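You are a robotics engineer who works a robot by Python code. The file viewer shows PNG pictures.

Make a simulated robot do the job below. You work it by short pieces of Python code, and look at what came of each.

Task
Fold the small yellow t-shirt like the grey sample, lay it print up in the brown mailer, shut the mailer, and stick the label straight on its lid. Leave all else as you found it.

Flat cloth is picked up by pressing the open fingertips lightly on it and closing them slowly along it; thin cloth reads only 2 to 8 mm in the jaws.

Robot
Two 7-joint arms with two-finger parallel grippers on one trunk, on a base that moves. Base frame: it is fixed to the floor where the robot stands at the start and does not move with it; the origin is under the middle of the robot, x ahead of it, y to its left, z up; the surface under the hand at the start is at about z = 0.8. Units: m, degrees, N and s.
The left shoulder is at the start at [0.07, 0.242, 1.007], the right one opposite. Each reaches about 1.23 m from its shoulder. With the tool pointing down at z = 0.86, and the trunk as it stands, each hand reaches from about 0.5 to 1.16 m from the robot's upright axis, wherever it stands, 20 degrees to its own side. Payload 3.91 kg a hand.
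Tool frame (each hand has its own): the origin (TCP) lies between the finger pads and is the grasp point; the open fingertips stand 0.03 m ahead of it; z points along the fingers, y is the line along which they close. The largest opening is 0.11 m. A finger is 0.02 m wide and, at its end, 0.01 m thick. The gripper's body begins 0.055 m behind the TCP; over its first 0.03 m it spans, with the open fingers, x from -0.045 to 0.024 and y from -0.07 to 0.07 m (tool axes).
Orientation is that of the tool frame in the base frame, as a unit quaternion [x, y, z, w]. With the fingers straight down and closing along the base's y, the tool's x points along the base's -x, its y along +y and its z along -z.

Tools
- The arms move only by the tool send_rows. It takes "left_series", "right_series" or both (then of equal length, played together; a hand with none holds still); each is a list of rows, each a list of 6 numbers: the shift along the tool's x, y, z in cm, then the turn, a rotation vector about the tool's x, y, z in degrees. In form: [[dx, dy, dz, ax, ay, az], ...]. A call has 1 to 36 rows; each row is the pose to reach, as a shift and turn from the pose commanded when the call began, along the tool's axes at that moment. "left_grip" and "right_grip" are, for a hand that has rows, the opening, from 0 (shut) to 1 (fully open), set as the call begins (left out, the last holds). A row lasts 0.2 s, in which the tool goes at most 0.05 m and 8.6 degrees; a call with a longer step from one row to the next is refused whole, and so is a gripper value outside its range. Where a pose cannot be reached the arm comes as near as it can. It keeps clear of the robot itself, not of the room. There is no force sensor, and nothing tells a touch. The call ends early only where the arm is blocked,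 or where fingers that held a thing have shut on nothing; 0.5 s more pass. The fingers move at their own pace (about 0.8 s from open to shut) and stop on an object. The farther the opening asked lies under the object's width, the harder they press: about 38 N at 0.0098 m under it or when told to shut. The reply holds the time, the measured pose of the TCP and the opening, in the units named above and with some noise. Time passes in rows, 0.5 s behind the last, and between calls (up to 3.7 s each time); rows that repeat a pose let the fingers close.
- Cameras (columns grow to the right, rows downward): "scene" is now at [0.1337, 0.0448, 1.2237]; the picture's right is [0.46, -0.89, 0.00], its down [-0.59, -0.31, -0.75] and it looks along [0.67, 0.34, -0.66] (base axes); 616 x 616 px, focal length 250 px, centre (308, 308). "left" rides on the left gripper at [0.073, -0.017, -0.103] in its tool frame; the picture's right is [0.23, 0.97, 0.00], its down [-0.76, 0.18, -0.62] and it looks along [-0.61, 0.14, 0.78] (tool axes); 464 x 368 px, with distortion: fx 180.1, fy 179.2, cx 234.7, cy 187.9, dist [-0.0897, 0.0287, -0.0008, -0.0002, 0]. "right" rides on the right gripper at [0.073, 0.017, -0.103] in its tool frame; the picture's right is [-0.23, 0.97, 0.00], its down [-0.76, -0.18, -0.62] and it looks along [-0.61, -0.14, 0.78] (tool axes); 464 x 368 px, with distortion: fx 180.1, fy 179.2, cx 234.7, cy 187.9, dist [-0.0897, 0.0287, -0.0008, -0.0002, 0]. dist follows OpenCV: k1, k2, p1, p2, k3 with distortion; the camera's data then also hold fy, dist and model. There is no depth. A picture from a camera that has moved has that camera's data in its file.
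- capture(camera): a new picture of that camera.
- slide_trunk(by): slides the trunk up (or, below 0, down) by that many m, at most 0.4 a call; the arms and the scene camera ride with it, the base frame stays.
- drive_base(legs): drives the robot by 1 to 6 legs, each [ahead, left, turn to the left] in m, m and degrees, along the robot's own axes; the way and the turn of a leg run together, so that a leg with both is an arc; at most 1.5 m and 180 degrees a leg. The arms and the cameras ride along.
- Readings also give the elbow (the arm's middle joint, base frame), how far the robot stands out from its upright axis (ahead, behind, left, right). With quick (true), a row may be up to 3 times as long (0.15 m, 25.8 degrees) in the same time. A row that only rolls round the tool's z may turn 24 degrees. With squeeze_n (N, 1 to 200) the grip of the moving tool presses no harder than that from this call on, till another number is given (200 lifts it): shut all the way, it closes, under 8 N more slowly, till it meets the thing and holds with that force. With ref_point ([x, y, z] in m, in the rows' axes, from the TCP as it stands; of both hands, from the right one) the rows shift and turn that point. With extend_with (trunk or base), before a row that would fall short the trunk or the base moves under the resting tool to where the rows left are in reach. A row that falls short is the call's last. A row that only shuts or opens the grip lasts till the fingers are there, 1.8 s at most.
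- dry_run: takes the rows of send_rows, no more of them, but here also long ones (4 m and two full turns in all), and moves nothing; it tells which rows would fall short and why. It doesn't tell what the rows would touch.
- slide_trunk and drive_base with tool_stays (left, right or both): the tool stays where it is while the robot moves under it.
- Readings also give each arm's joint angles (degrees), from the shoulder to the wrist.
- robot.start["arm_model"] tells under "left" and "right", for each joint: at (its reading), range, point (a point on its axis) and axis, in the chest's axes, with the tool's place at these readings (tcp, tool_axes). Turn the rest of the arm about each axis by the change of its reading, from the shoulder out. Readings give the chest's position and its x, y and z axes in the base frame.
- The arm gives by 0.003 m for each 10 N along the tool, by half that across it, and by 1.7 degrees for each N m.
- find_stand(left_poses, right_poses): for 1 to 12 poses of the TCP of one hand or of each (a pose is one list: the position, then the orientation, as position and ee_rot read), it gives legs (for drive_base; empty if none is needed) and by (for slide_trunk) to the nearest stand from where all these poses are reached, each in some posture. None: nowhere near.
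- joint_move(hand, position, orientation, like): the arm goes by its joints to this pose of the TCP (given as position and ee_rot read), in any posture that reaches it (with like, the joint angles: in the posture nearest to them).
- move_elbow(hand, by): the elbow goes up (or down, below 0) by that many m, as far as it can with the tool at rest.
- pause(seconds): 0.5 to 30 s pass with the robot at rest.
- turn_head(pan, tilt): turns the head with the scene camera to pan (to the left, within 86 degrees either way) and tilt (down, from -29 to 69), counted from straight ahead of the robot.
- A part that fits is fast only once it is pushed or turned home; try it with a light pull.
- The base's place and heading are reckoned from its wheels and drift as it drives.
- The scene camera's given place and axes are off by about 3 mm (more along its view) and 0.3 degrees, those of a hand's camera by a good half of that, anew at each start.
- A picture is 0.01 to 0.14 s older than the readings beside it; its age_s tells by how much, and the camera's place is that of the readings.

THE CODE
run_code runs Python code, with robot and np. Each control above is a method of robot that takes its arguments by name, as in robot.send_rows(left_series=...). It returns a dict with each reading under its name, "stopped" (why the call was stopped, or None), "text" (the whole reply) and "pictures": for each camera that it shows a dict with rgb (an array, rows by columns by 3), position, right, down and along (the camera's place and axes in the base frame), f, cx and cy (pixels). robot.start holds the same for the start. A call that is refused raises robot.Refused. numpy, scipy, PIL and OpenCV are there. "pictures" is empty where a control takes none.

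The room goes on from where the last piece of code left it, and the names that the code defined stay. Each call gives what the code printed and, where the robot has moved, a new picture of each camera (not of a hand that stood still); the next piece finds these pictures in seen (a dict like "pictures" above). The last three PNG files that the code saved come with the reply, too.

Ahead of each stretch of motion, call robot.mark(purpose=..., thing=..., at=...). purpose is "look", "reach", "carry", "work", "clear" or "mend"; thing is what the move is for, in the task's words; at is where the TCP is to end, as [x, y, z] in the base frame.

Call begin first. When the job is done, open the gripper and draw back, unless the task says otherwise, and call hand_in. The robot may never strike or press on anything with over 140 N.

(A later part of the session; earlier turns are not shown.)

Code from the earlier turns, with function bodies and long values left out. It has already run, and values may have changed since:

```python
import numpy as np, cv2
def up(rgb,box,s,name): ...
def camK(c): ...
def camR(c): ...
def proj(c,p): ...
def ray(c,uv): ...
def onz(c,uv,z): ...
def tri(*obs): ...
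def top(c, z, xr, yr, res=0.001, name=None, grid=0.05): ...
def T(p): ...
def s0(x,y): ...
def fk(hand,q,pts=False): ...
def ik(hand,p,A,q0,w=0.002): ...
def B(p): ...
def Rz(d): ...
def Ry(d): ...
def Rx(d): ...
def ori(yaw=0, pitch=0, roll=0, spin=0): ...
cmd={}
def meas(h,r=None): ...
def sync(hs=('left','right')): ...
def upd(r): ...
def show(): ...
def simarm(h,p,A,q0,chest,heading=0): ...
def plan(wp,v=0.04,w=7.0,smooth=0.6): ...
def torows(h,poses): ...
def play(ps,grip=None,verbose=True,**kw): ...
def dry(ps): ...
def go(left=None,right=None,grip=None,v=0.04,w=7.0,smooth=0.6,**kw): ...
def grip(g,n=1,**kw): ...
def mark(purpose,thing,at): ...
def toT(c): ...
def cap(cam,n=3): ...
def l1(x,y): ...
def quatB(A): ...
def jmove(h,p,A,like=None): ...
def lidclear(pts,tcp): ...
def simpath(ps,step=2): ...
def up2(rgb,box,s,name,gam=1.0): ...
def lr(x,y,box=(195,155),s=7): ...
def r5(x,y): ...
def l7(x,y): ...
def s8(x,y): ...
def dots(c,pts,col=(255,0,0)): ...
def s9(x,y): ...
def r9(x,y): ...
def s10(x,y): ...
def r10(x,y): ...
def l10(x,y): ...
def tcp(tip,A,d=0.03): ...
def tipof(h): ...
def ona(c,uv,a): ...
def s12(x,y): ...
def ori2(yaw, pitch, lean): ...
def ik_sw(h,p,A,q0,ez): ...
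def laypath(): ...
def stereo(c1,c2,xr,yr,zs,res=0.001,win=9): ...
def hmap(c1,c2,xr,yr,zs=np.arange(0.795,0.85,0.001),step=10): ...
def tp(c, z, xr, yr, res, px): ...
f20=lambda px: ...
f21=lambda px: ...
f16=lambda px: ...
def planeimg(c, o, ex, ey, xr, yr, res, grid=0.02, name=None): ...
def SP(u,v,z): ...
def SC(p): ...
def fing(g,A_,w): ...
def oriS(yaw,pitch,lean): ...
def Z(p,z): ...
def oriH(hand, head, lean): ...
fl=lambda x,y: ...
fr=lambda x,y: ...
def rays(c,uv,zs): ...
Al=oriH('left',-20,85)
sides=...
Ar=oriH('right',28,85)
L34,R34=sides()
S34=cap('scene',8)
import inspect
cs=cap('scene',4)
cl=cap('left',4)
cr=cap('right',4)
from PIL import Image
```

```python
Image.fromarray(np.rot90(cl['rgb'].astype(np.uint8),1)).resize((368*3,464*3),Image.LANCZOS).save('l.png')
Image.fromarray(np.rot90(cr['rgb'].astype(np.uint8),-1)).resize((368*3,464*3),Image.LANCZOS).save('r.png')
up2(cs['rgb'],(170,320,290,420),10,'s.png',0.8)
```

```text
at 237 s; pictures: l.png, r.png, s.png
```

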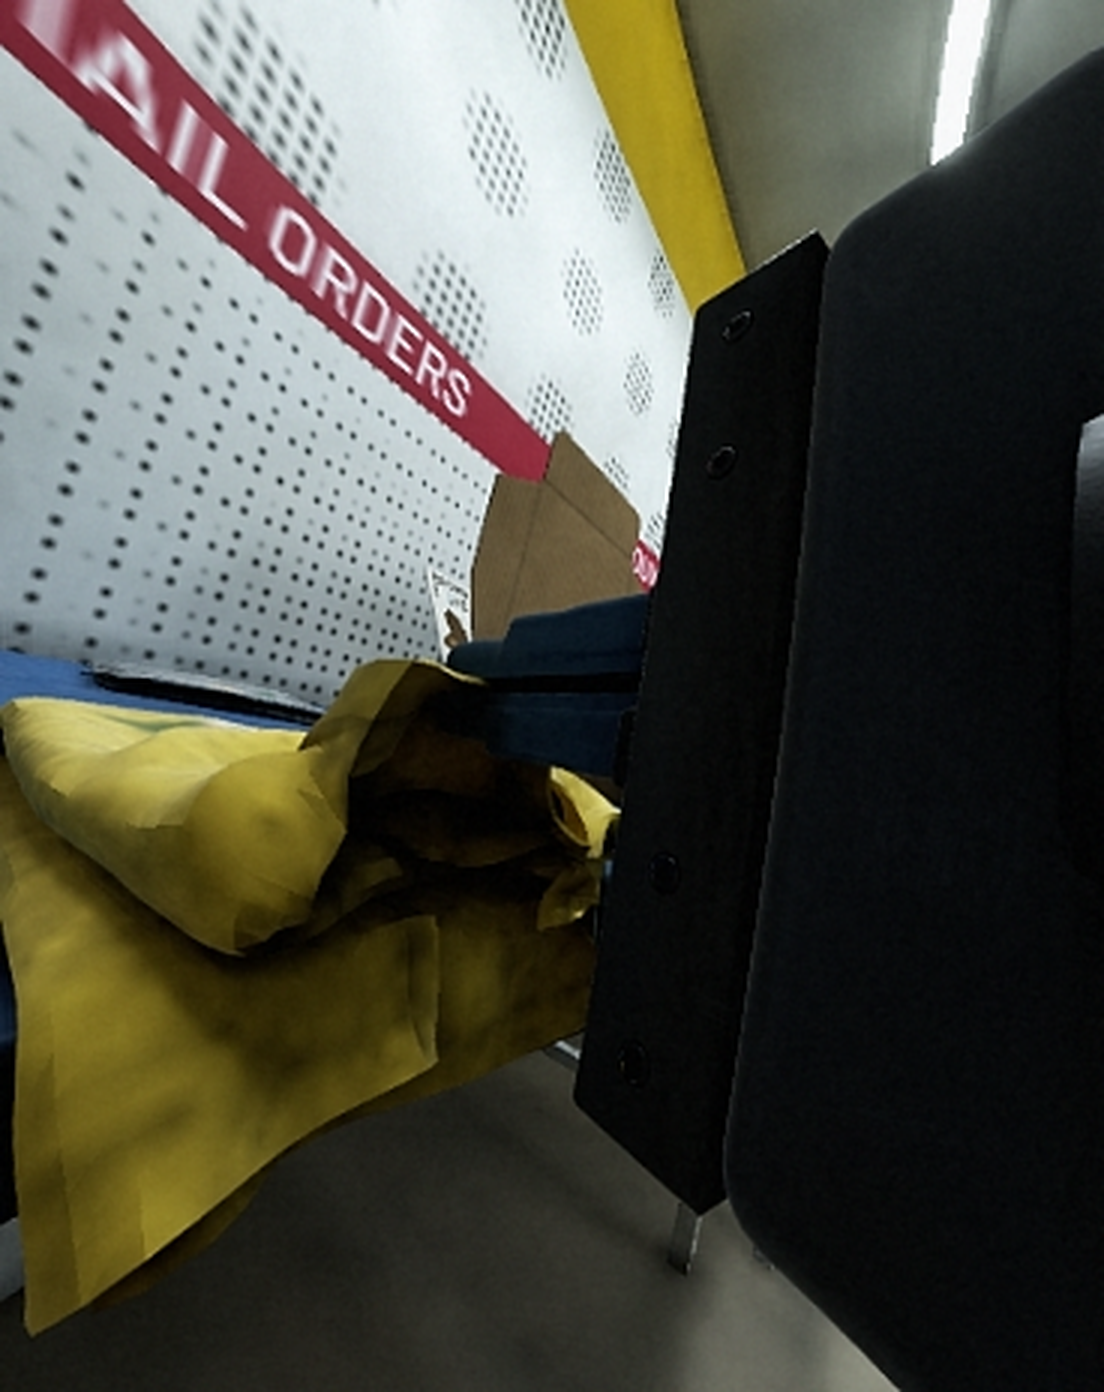

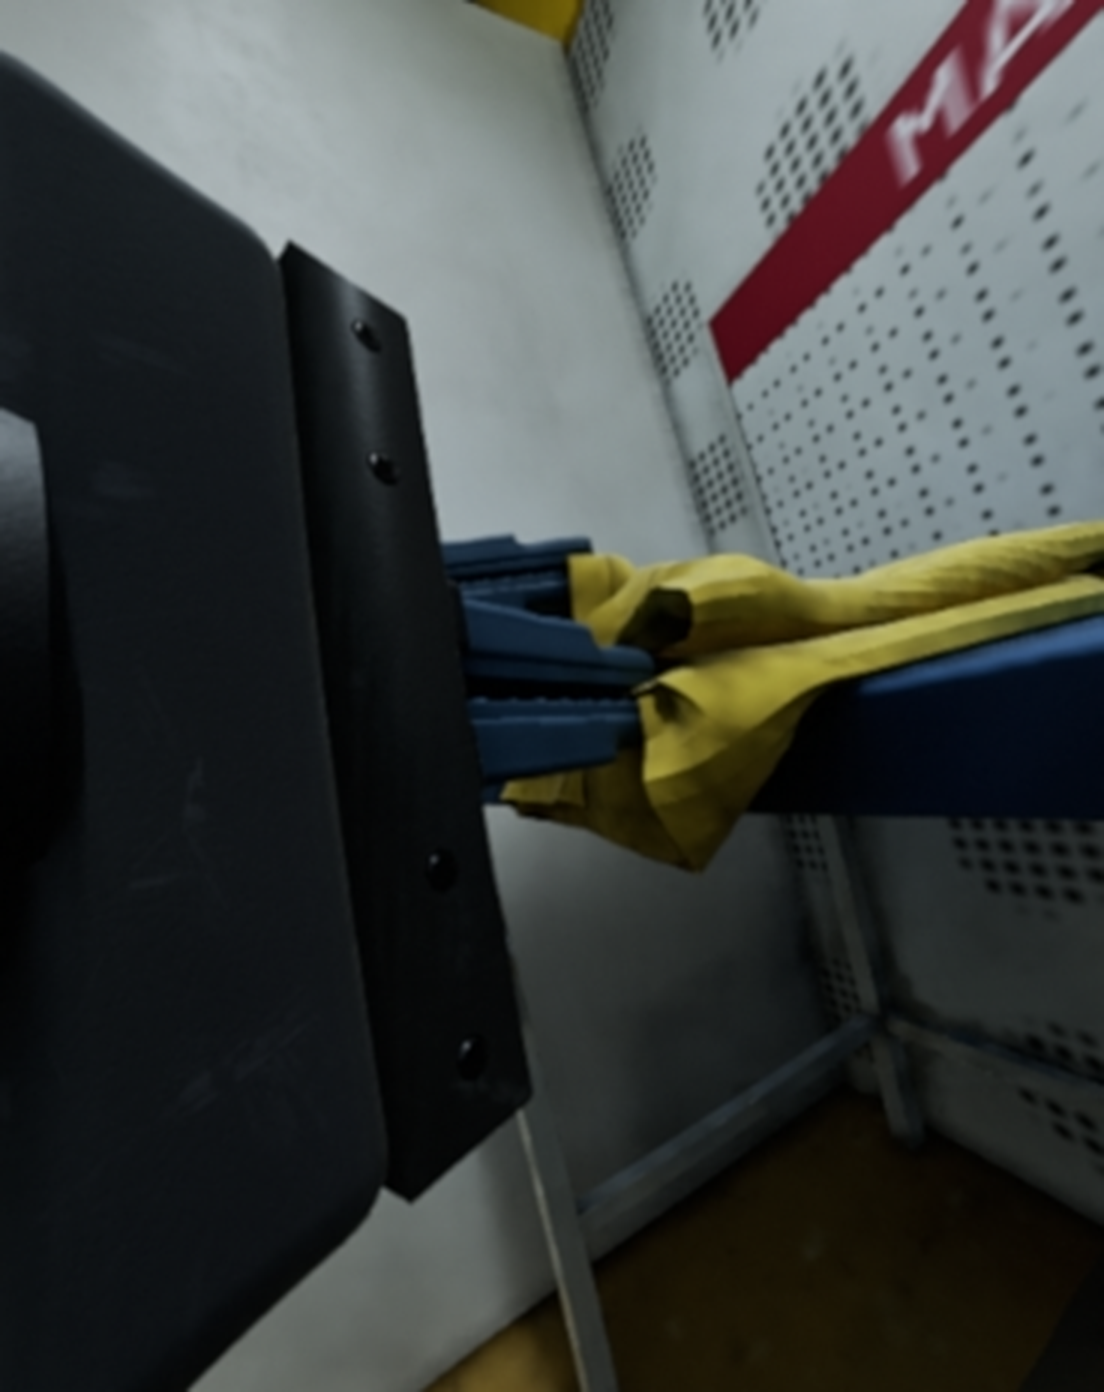

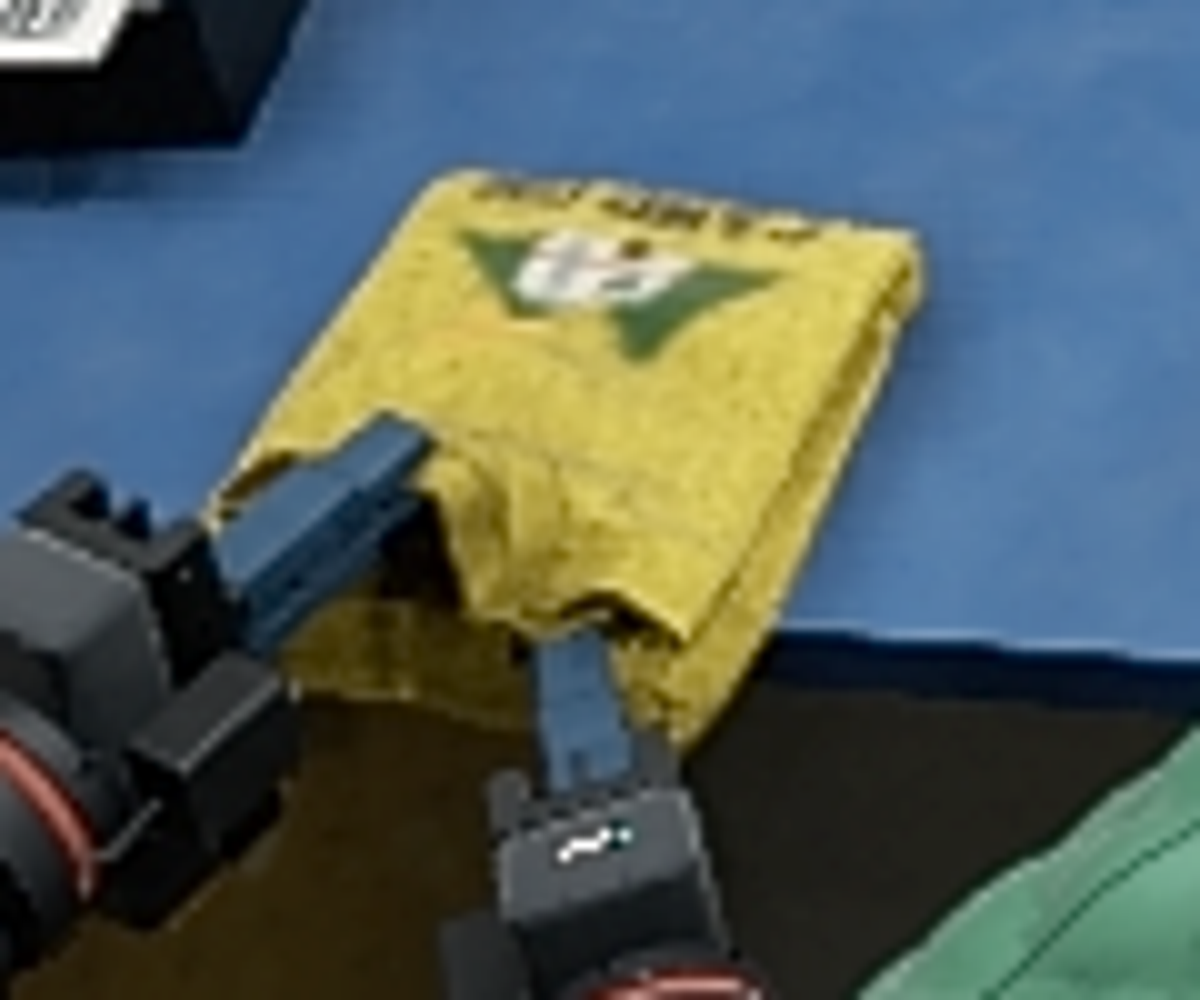

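```python
def Lp(x,y,s=3): return (463-((y+.5)/s-.5),(x+.5)/s-.5)
def Rp(x,y,s=3): return ((y+.5)/s-.5,367-((x+.5)/s-.5))
def Sp(x,y,box=(170,320),s=10): return (box[0]+(x+.5)/s-.5,box[1]+(y+.5)/s-.5)
print('R hem corner',tri((cr,Rp(700,870)),(cs,Sp(680,750))))
print('L hem corner',tri((cr,Rp(503,797)),(cl,Lp(30,1335))))
print('L flap inner corner',tri((cl,Lp(437,1062)),(cs,Sp(410,700))), tri((cl,Lp(437,1062)),(cr,Rp(583,808))))
print('R shoulder corner',tri((cr,Rp(688,640)),(cs,Sp(690,640))))
print('fold R', onz(cs,Sp(918,235),0.825), 'fold L', onz(cs,Sp(450,175),0.825))
print(cr['position'],cl['position'])
top(cs,0.815,(0.33,0.65),(0.25,0.57),0.0004,'t.png',0.02)
```

```text
R hem corner (array([0.39147985, 0.33599122, 0.76855327]), [0.006117028875316327, 0.006117028875316388])
L hem corner (array([0.3910036 , 0.48859191, 0.7820723 ]), [0.002255677713468193, 0.0022556777134681953])
L flap inner corner (array([0.3979679 , 0.41745082, 0.77827456]), [0.002719872458485106, 0.0027198724584851]) (array([0.39740821, 0.41579972, 0.77662365]), [0.0012191612336728147, 0.0012191612336729576])
R shoulder corner (array([0.39471022, 0.32538744, 0.82112521]), [0.004787878189776255, 0.0047878781897762466])
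fold R [0.57012471 0.29561571 0.825     ] fold L [0.58534765 0.46983533 0.825     ]
[0.30653958 0.23203376 0.8044    ] [0.31942946 0.52099891 0.8616    ]
at 237 s; pictures: t.png
```

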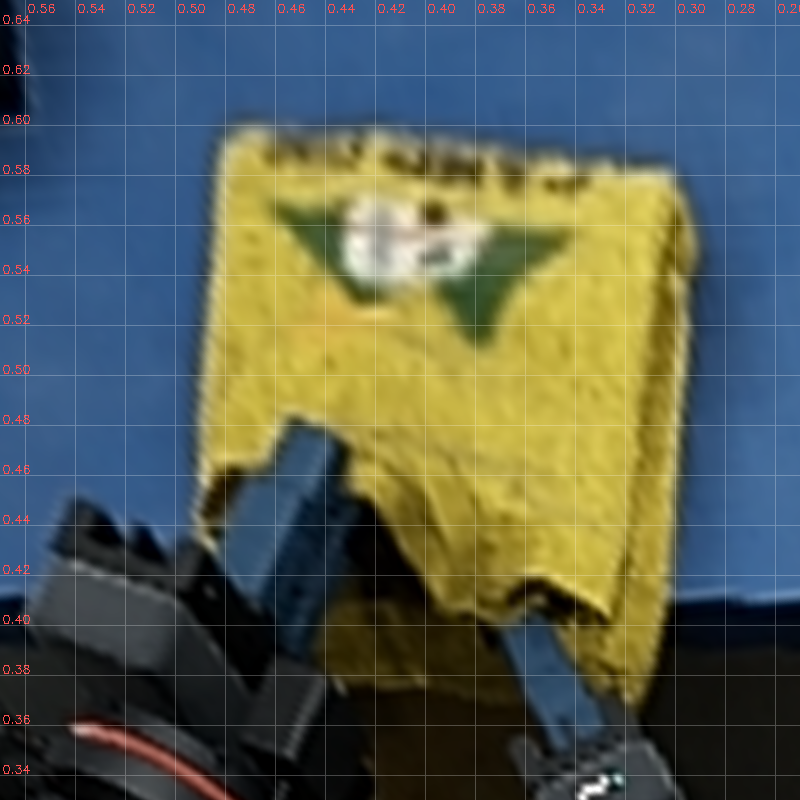

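```python
pL,RL=meas('left')
def ontool(c,uv,p,R,x=0.01):
    d=ray(c,uv); 
    if isinstance(d,tuple): d=d[1]
    o=c['position']; ol=R.T@(o-p); dl=R.T@d
    t=(x-ol[0])/dl[0]; return ol+t*dl
for xy in [(450,655),(505,643),(513,619),(570,606),(645,595),(490,680),(635,674),(487,745),(615,775)]:
    print(xy,np.round(ontool(cl,Lp(*xy),pL,RL),4))
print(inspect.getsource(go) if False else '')
```

```text
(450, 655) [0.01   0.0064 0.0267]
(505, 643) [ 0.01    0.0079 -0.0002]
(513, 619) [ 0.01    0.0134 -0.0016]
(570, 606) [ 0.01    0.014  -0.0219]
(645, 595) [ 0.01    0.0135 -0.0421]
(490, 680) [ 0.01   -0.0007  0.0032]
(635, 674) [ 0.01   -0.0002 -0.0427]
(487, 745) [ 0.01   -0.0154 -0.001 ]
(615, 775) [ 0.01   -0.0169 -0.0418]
at 237 s; pictures: none, as the robot has not moved
```

```python
A85=oriH('right',28,85); A75=oriH('right',28,75)
mark('mend','t-shirt hem (even up the ends)',tcp(np.array([0.44,0.375,0.8115]),A75))
go(right=[(tcp(np.array([0.391,0.36,0.807]),A85),A85),(tcp(np.array([0.383,0.357,0.806]),A85),A85),(tcp(np.array([0.368,0.355,0.812]),A85),A85)],grip={'right':0.16},v=0.006,verbose=False)
go(right=[(tcp(np.array([0.375,0.362,0.825]),A75),A75),(tcp(np.array([0.405,0.372,0.823]),A75),A75)],grip={'right':0.0},v=0.015)
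cl=cap('left',3); cr=cap('right',3); cs=cap('scene',3)
Image.fromarray(np.rot90(cl['rgb'].astype(np.uint8),1)).resize((368*3,464*3),Image.LANCZOS).save('l.png')
Image.fromarray(np.rot90(cr['rgb'].astype(np.uint8),-1)).resize((368*3,464*3),Image.LANCZOS).save('r.png')
up2(cs['rgb'],(170,320,290,420),10,'s.png',0.8)
```

```text
t 240.4 stopped None base [-0.2095, 0.0145, 14.1] chest [-0.1916  0.0716  1.2008]
left [0.3938 0.4173 0.8688] z [ 0.94 -0.34 -0.09] y [ 0.09 -0.03  1.  ] w 0.002 elbow [-0.242   0.6828  0.825 ] q [-22.2, 43.5, 1.7, 132.3, 16.6, -17.3, -66.1] err mm [-0.2 -0.9  0.2]
right [0.3798 0.3579 0.8309] z [ 0.85  0.45 -0.26] y [-0.23 -0.12 -0.97] w 0.0 elbow [ 0.4003 -0.1472  1.09  ] q [80.1, 0.4, -119.6, 112.1, -7.9, -85.0, 22.2] err mm [ 0.3 -0.5  0.1]
at 240 s; pictures: scene, right, l.png, r.png, s.png
```

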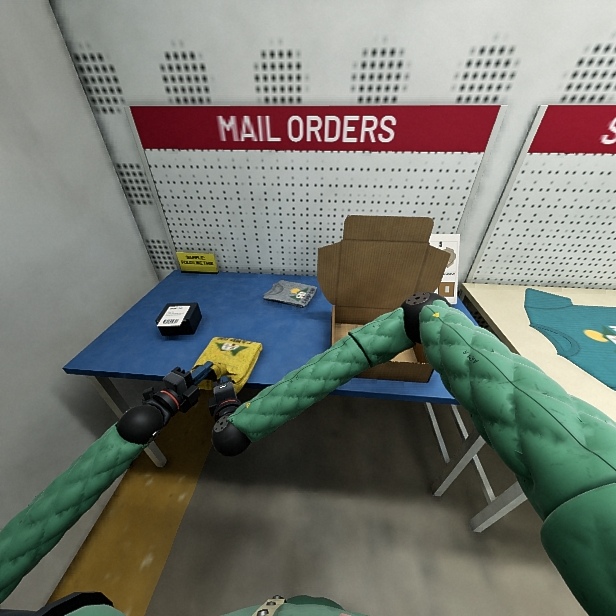

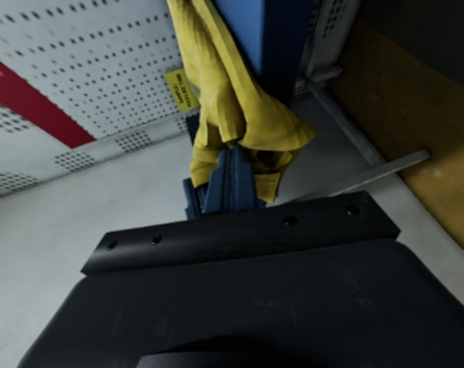

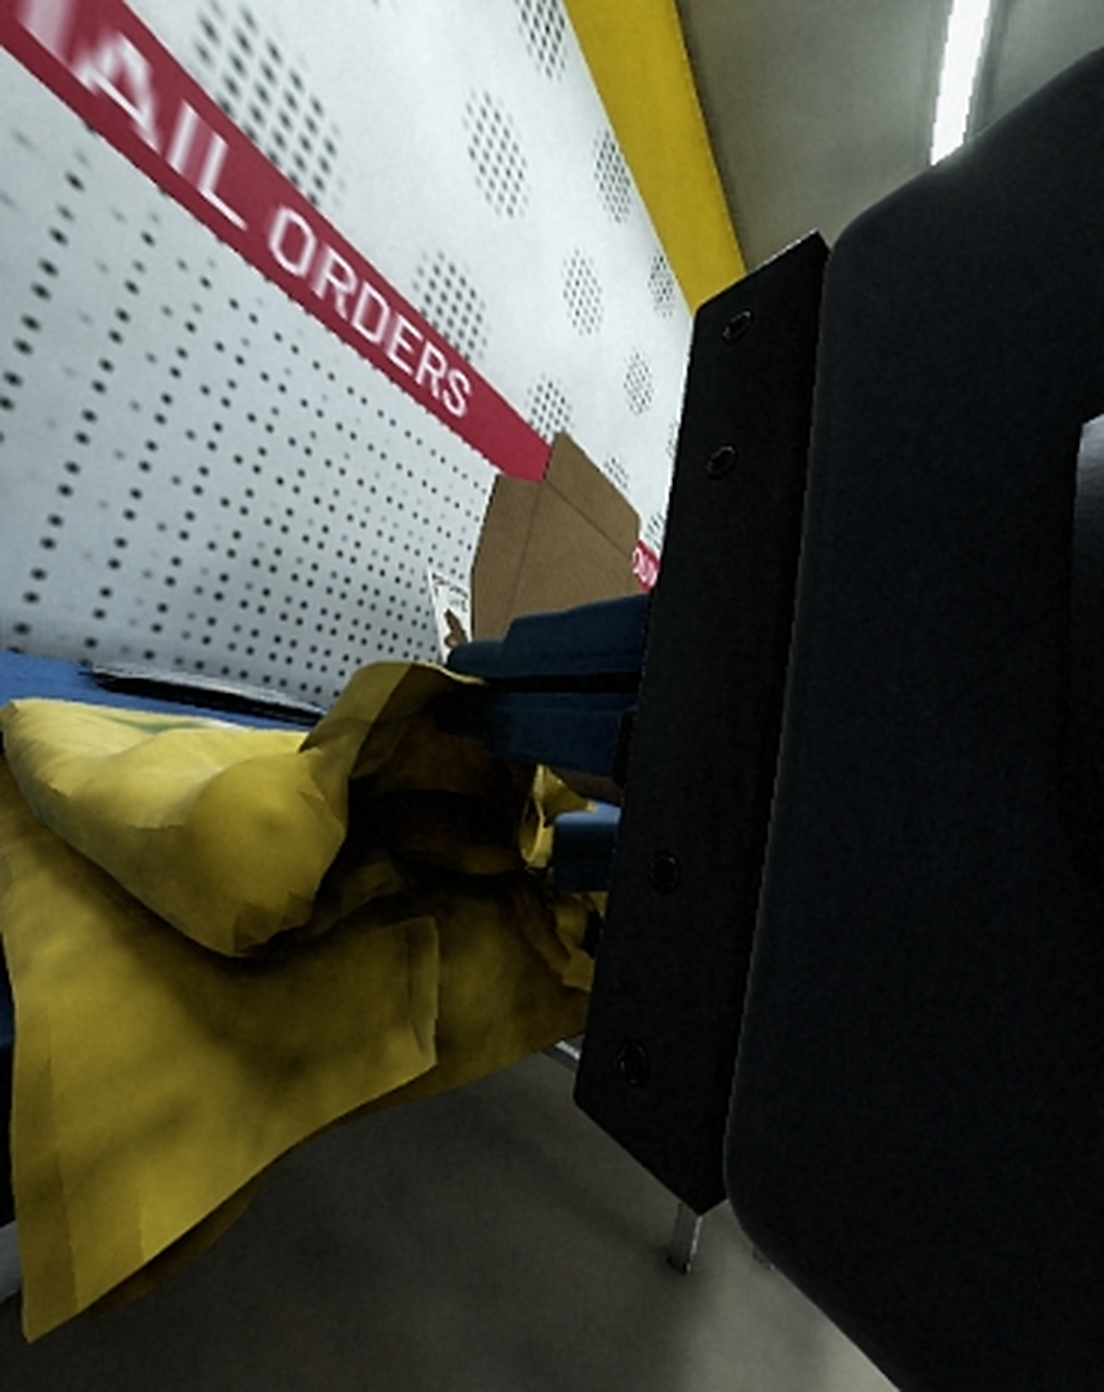

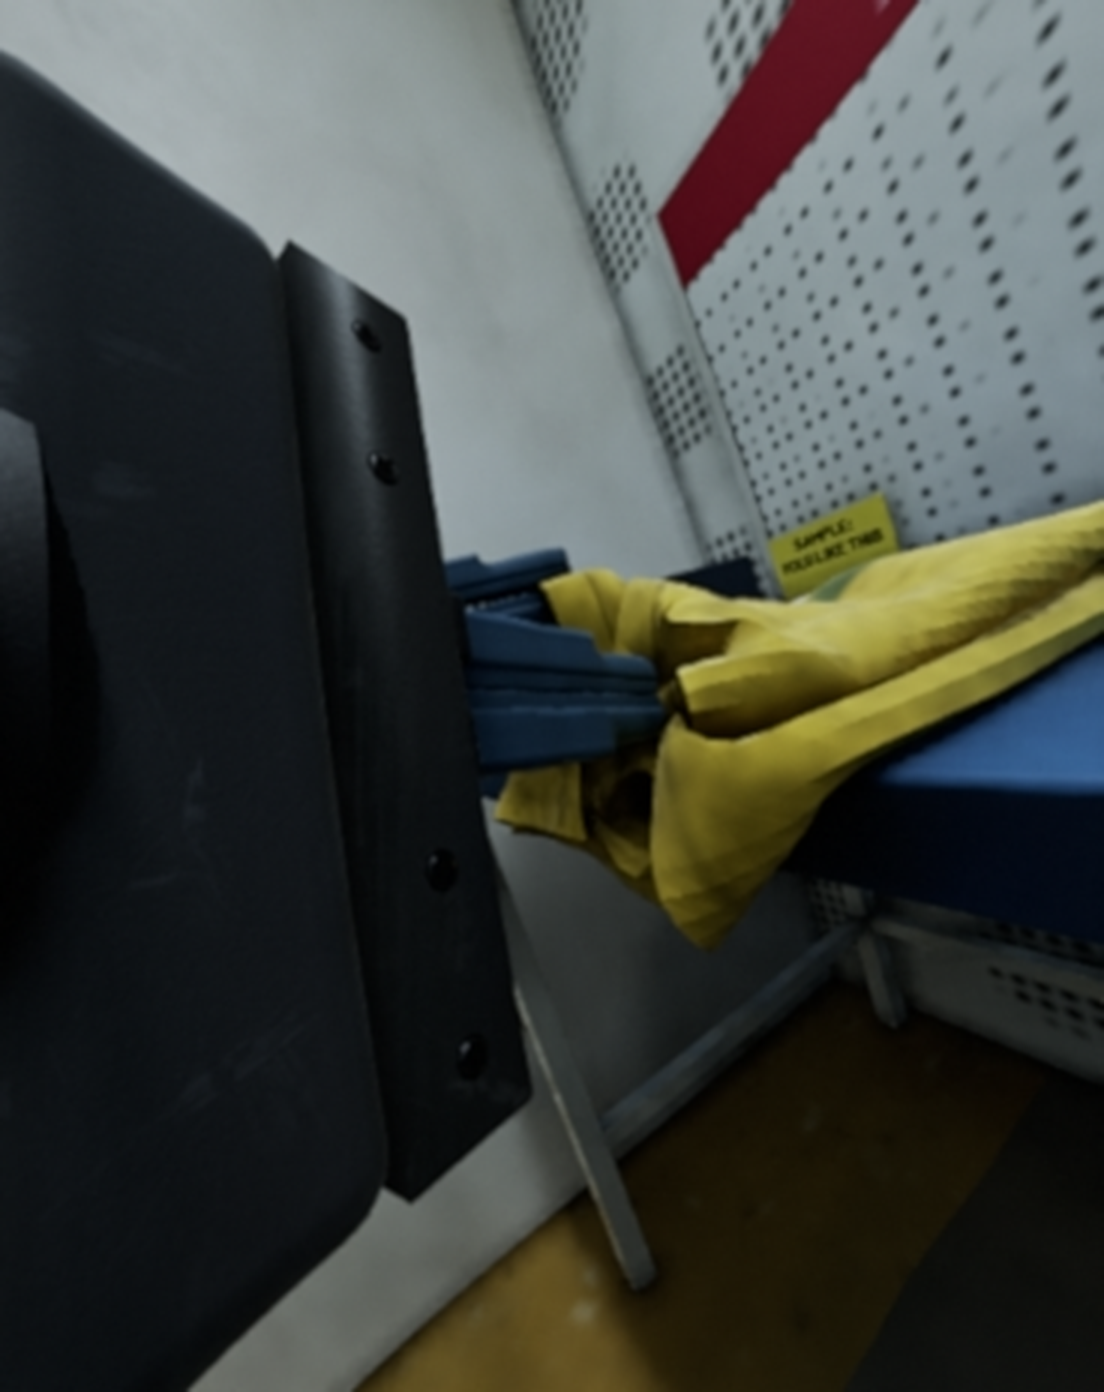

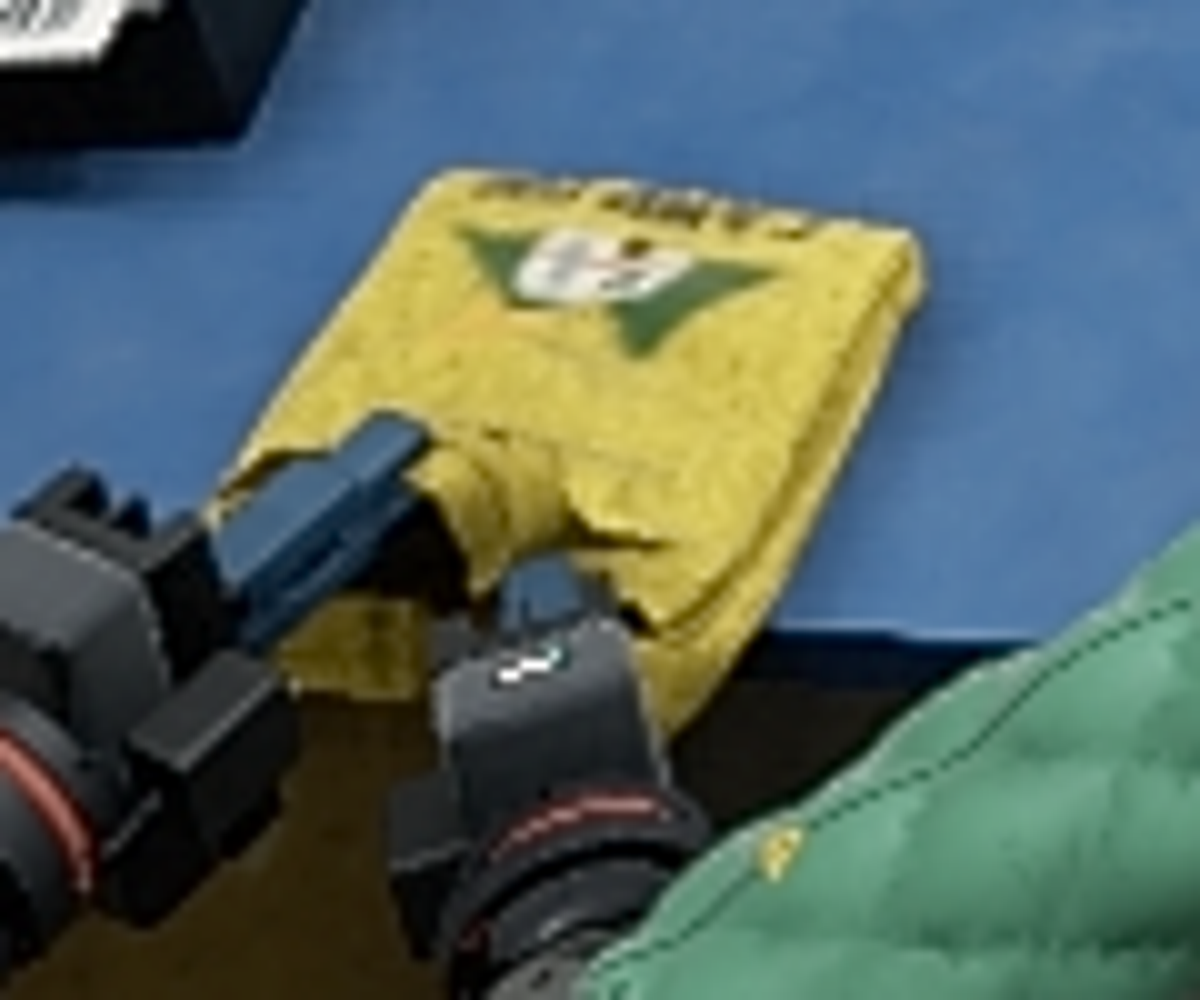

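```python
AL=cmd['left'][1]
go(left=[(tcp(np.array([0.426,0.407,0.88]),AL),AL),(tcp(np.array([0.434,0.405,0.897]),AL),AL)],
   right=[(tcp(np.array([0.396,0.372,0.821]),A75),A75),(tcp(np.array([0.400,0.376,0.819]),A75),A75)],v=0.01)
def three(n=3):
    global cl,cr,cs
    cl=cap('left',n); cr=cap('right',n); cs=cap('scene',n)
    a=np.rot90(cl['rgb'].astype(np.uint8),1); b=np.rot90(cr['rgb'].astype(np.uint8),-1)
    Image.fromarray(a).resize((368*3,464*3),Image.LANCZOS).crop((0,400,760,1392)).save('l.png')
    Image.fromarray(b).resize((368*3,464*3),Image.LANCZOS).crop((344,300,1104,1100)).save('r.png')
    up2(cs['rgb'],(170,320,290,420),8,'s.png',0.8)
three()
```

```text
t 242.1 stopped None base [-0.2095, 0.0146, 14.1] chest [-0.1915  0.0716  1.2008]
left [0.4058 0.4148 0.9004] z [ 0.94 -0.34 -0.09] y [ 0.09 -0.03  1.  ] w 0.002 elbow [-0.219   0.6925  0.829 ] q [-19.2, 45.1, 1.8, 133.8, 17.6, -21.0, -64.5] err mm [-0.1 -0.5  0.8]
right [0.3746 0.3616 0.8266] z [ 0.85  0.45 -0.26] y [-0.23 -0.12 -0.97] w 0.0 elbow [ 0.3993 -0.1428  1.085 ] q [79.5, -0.1, -119.6, 111.8, -8.2, -85.4, 22.1] err mm [ 0.2 -0.8 -0.2]
at 243 s; pictures: scene, right, left, l.png, r.png, s.png
```

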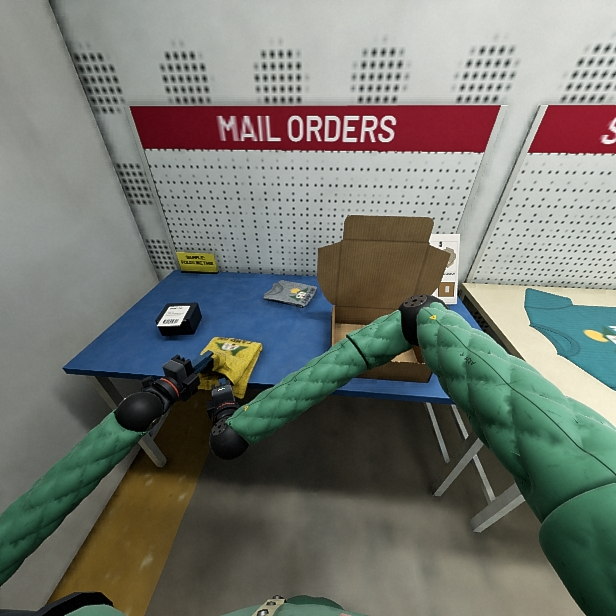

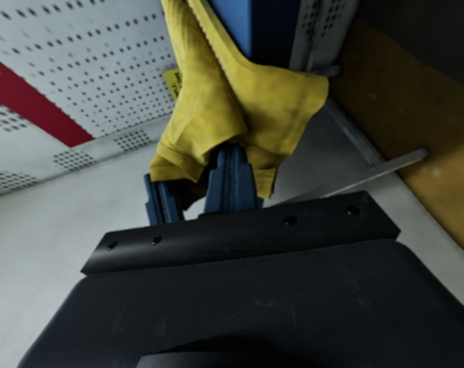

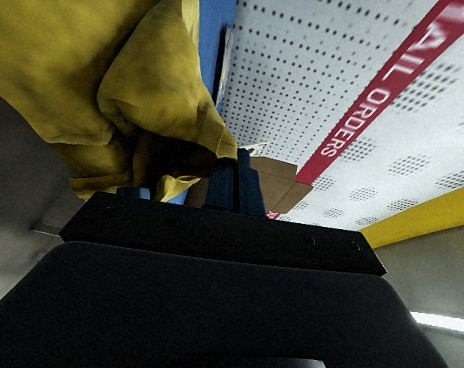

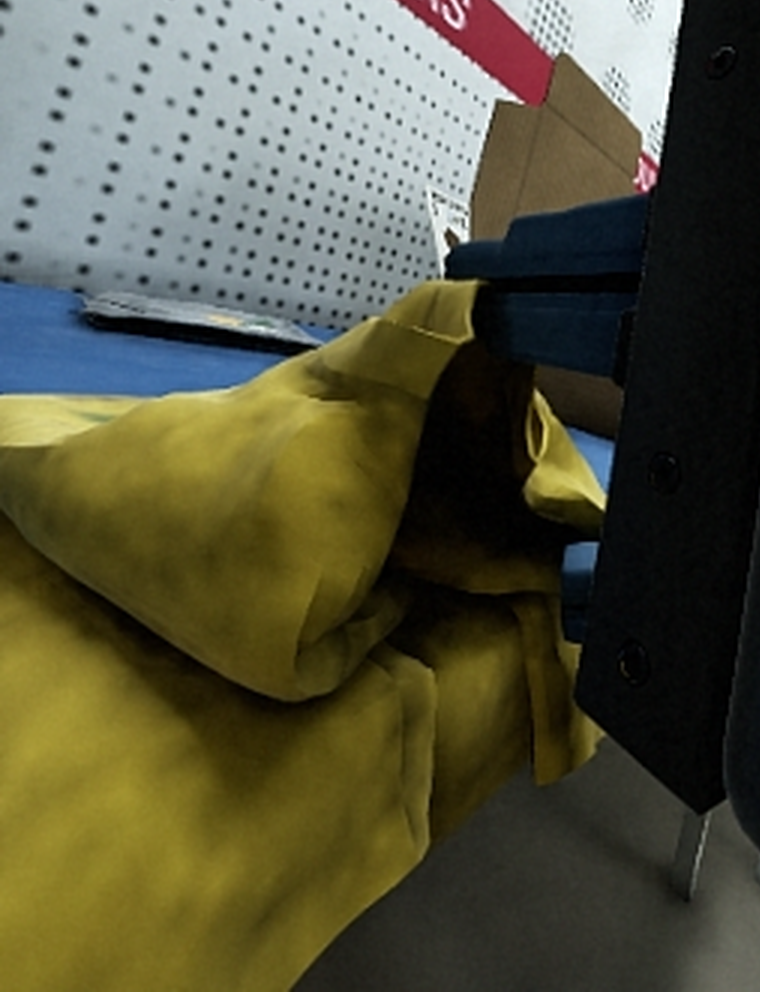

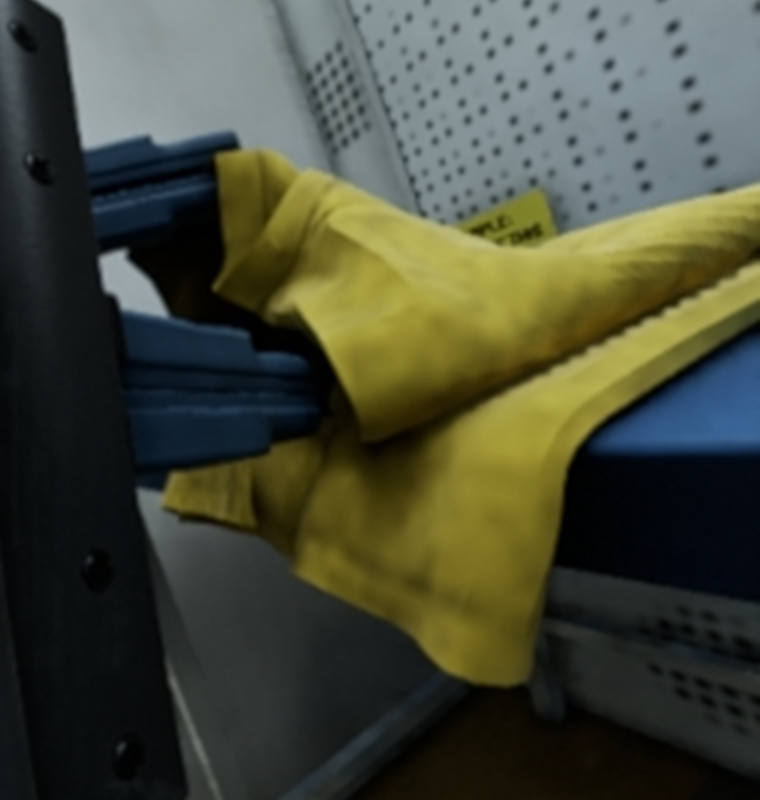

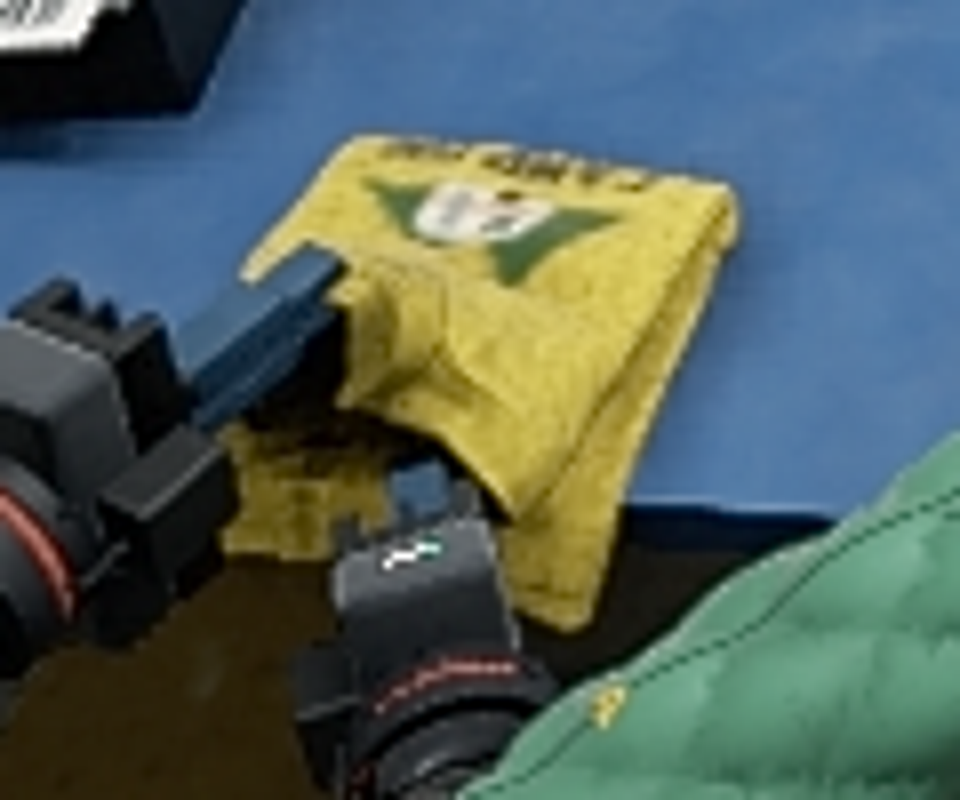

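```python
def LC(x,y): return Lp(x,y+400)
def RC(x,y): return Rp(x+344,y+300)
def SC(x,y): return Sp(x,y,s=8)
print('R hem corner',tri((cr,RC(520,685)),(cs,SC(585,630))))
print('R flap inner',tri((cr,RC(295,572)),(cl,LC(538,785))))
print('L flap inner',tri((cr,RC(255,525)),(cl,LC(428,850))))
print('R shoulder',tri((cr,RC(365,440)),(cs,SC(512,520))))
print('L hem',ona(cr,RC(165,505),0.392))
print('table edge', onz(cr,RC(600,455),0.8),onz(cr,RC(755,455),0.8))
```

```text
R hem corner (array([0.39290466, 0.31730415, 0.75857815]), [0.00048488516255241055, 0.00048488516255261997])
R flap inner (array([0.3895829 , 0.38218549, 0.77103157]), [0.0005166963216610612, 0.0005166963216610073])
L flap inner (array([0.39794121, 0.41755623, 0.77566558]), [0.0027510248477983163, 0.0027510248477981736])
R shoulder (array([0.3987426 , 0.34141338, 0.81015015]), [0.0027525536312132427, 0.0027525536312132336])
L hem [0.392      0.48150395 0.78258267]
table edge [0.41033914 0.30113366 0.8       ] [0.41023003 0.28053221 0.8       ]
at 243 s; pictures: none, as the robot has not moved
```

```python
A75b=oriH('right',33,75)
mark('mend','t-shirt hem (even up the ends)',tcp(np.array([0.447,0.379,0.8112]),A75b))
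go(right=[(tcp(np.array([0.424,0.380,0.819]),A75),A75),(tcp(np.array([0.427,0.380,0.8112]),A75),A75)],v=0.008,smooth=0.3,verbose=False)
go(left=[(tcp(np.array([0.428,0.405,0.893]),AL),AL)],right=[(tcp(np.array([0.447,0.379,0.8112]),A75b),A75b)],v=0.005)
three()
```

```text
t 245.7 stopped None base [-0.2095, 0.0146, 14.1] chest [-0.1915  0.0714  1.2017]
left [0.3999 0.4142 0.896 ] z [ 0.94 -0.34 -0.09] y [ 0.09 -0.03  1.  ] w 0.002 elbow [-0.2267  0.6904  0.83  ] q [-20.3, 44.7, 2.1, 133.9, 17.2, -20.3, -64.6] err mm [-0.  -1.1  0.4]
right [0.4233 0.3622 0.8198] z [ 0.81  0.53 -0.26] y [-0.21 -0.14 -0.97] w 0.0 elbow [ 0.4037 -0.1625  1.104 ] q [81.5, 1.9, -120.8, 108.0, -10.6, -74.8, 23.4] err mm [ 0.6 -1.1  0.8]
at 246 s; pictures: scene, right, left, l.png, r.png, s.png
```

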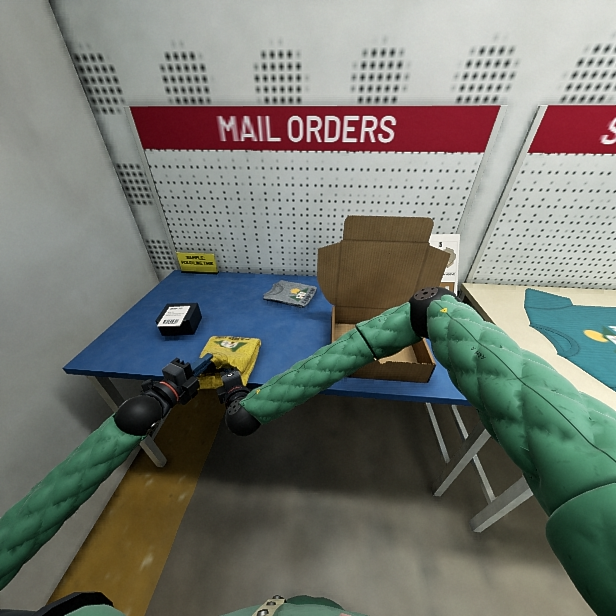

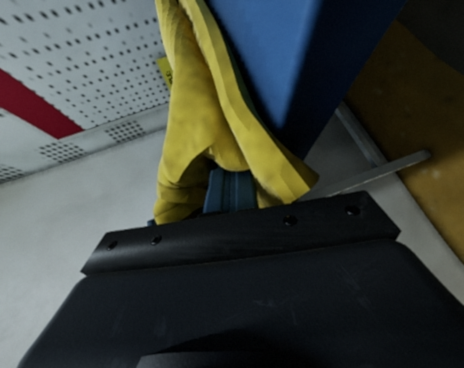

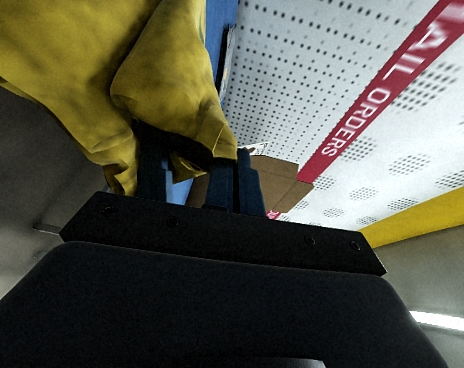

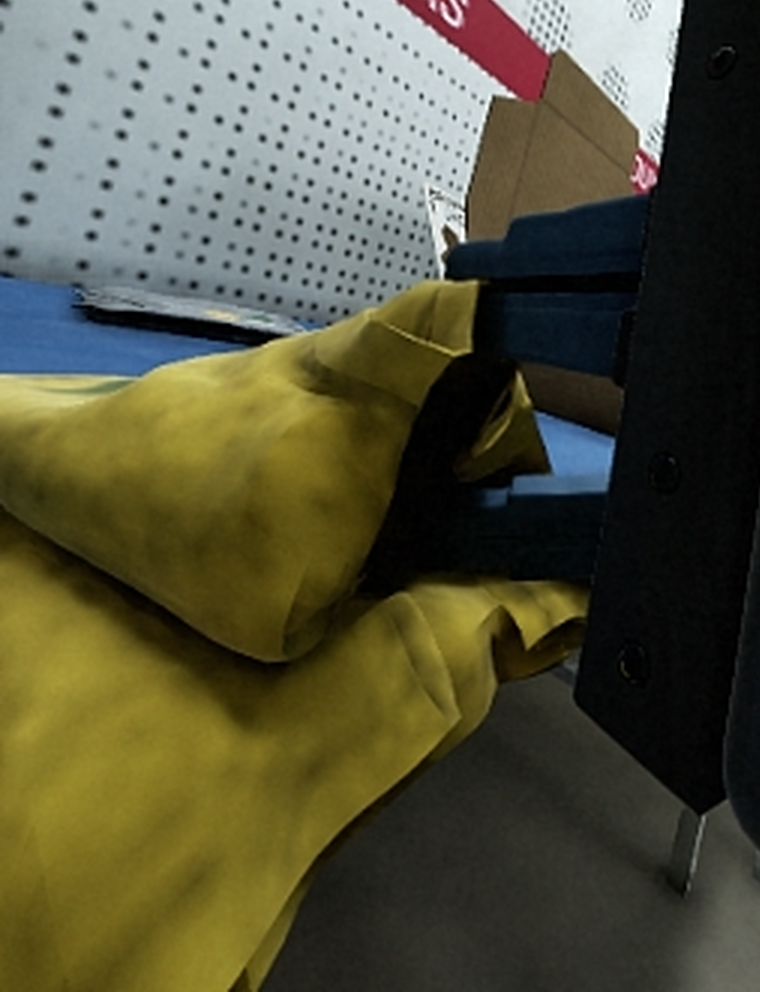

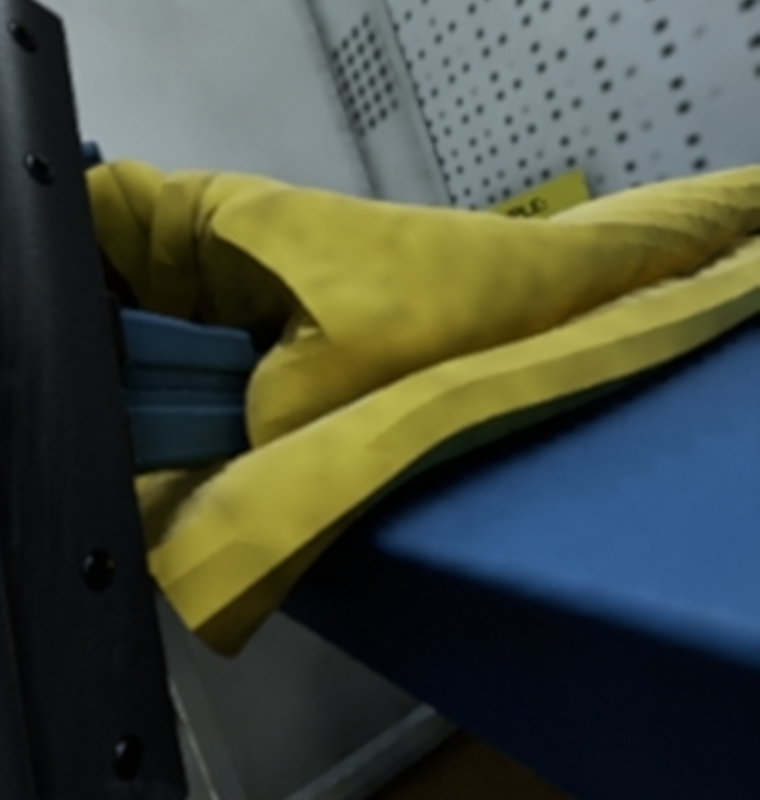

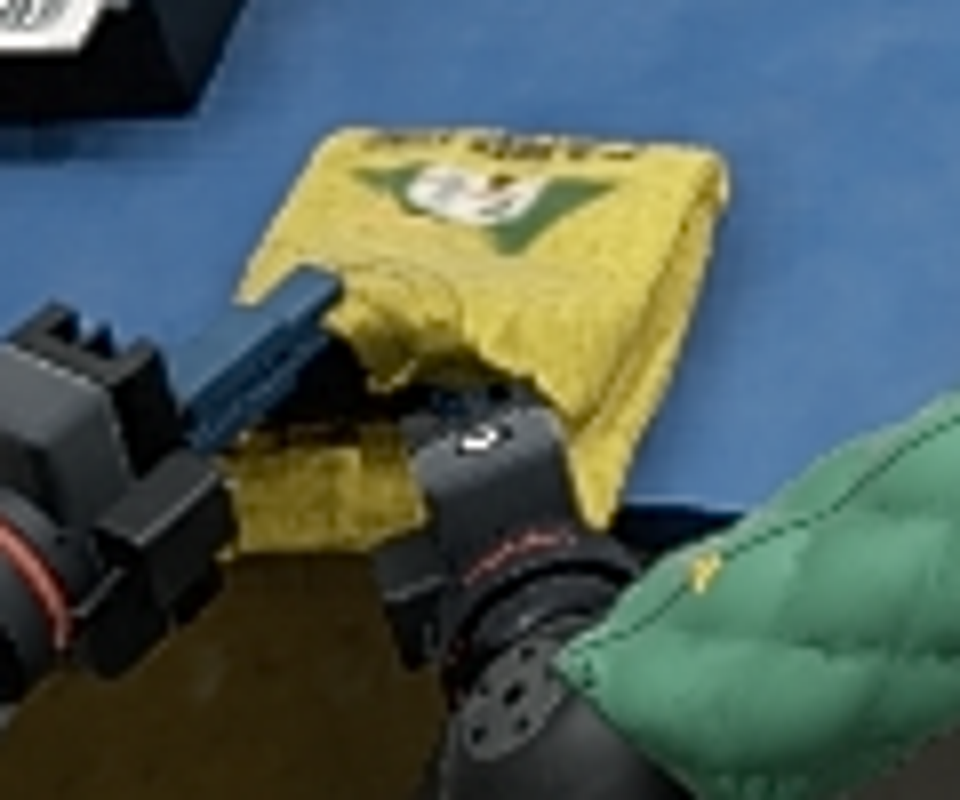

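```python
print('R hem corner',ona(cr,RC(225,655),0.395),ona(cr,RC(225,655),0.39), tri((cr,RC(225,655)),(cs,SC(600,535))))
print('L flap inner',tri((cl,LC(458,715)),(cs,SC(335,545))))
print('table edge', onz(cr,RC(400,545),0.8),onz(cr,RC(755,665),0.8))
top(cs,0.815,(0.33,0.65),(0.25,0.57),0.0004,'t.png',0.02)
Image.fromarray(np.rot90(cl['rgb'].astype(np.uint8),1)).resize((368*3,464*3),Image.LANCZOS).save('l.png')
```

```text
R hem corner [0.395      0.32762597 0.78394635] [0.39       0.30717406 0.79537403] (array([0.3953881 , 0.30609926, 0.80143761]), [0.007729276866120777, 0.007729276866120801])
L flap inner (array([0.39594193, 0.41000707, 0.79362236]), [0.0009513901844932933, 0.0009513901844932091])
table edge [0.41575786 0.30135817 0.8       ] [0.41311391 0.26386769 0.8       ]
at 246 s; pictures: t.png, l.png
```

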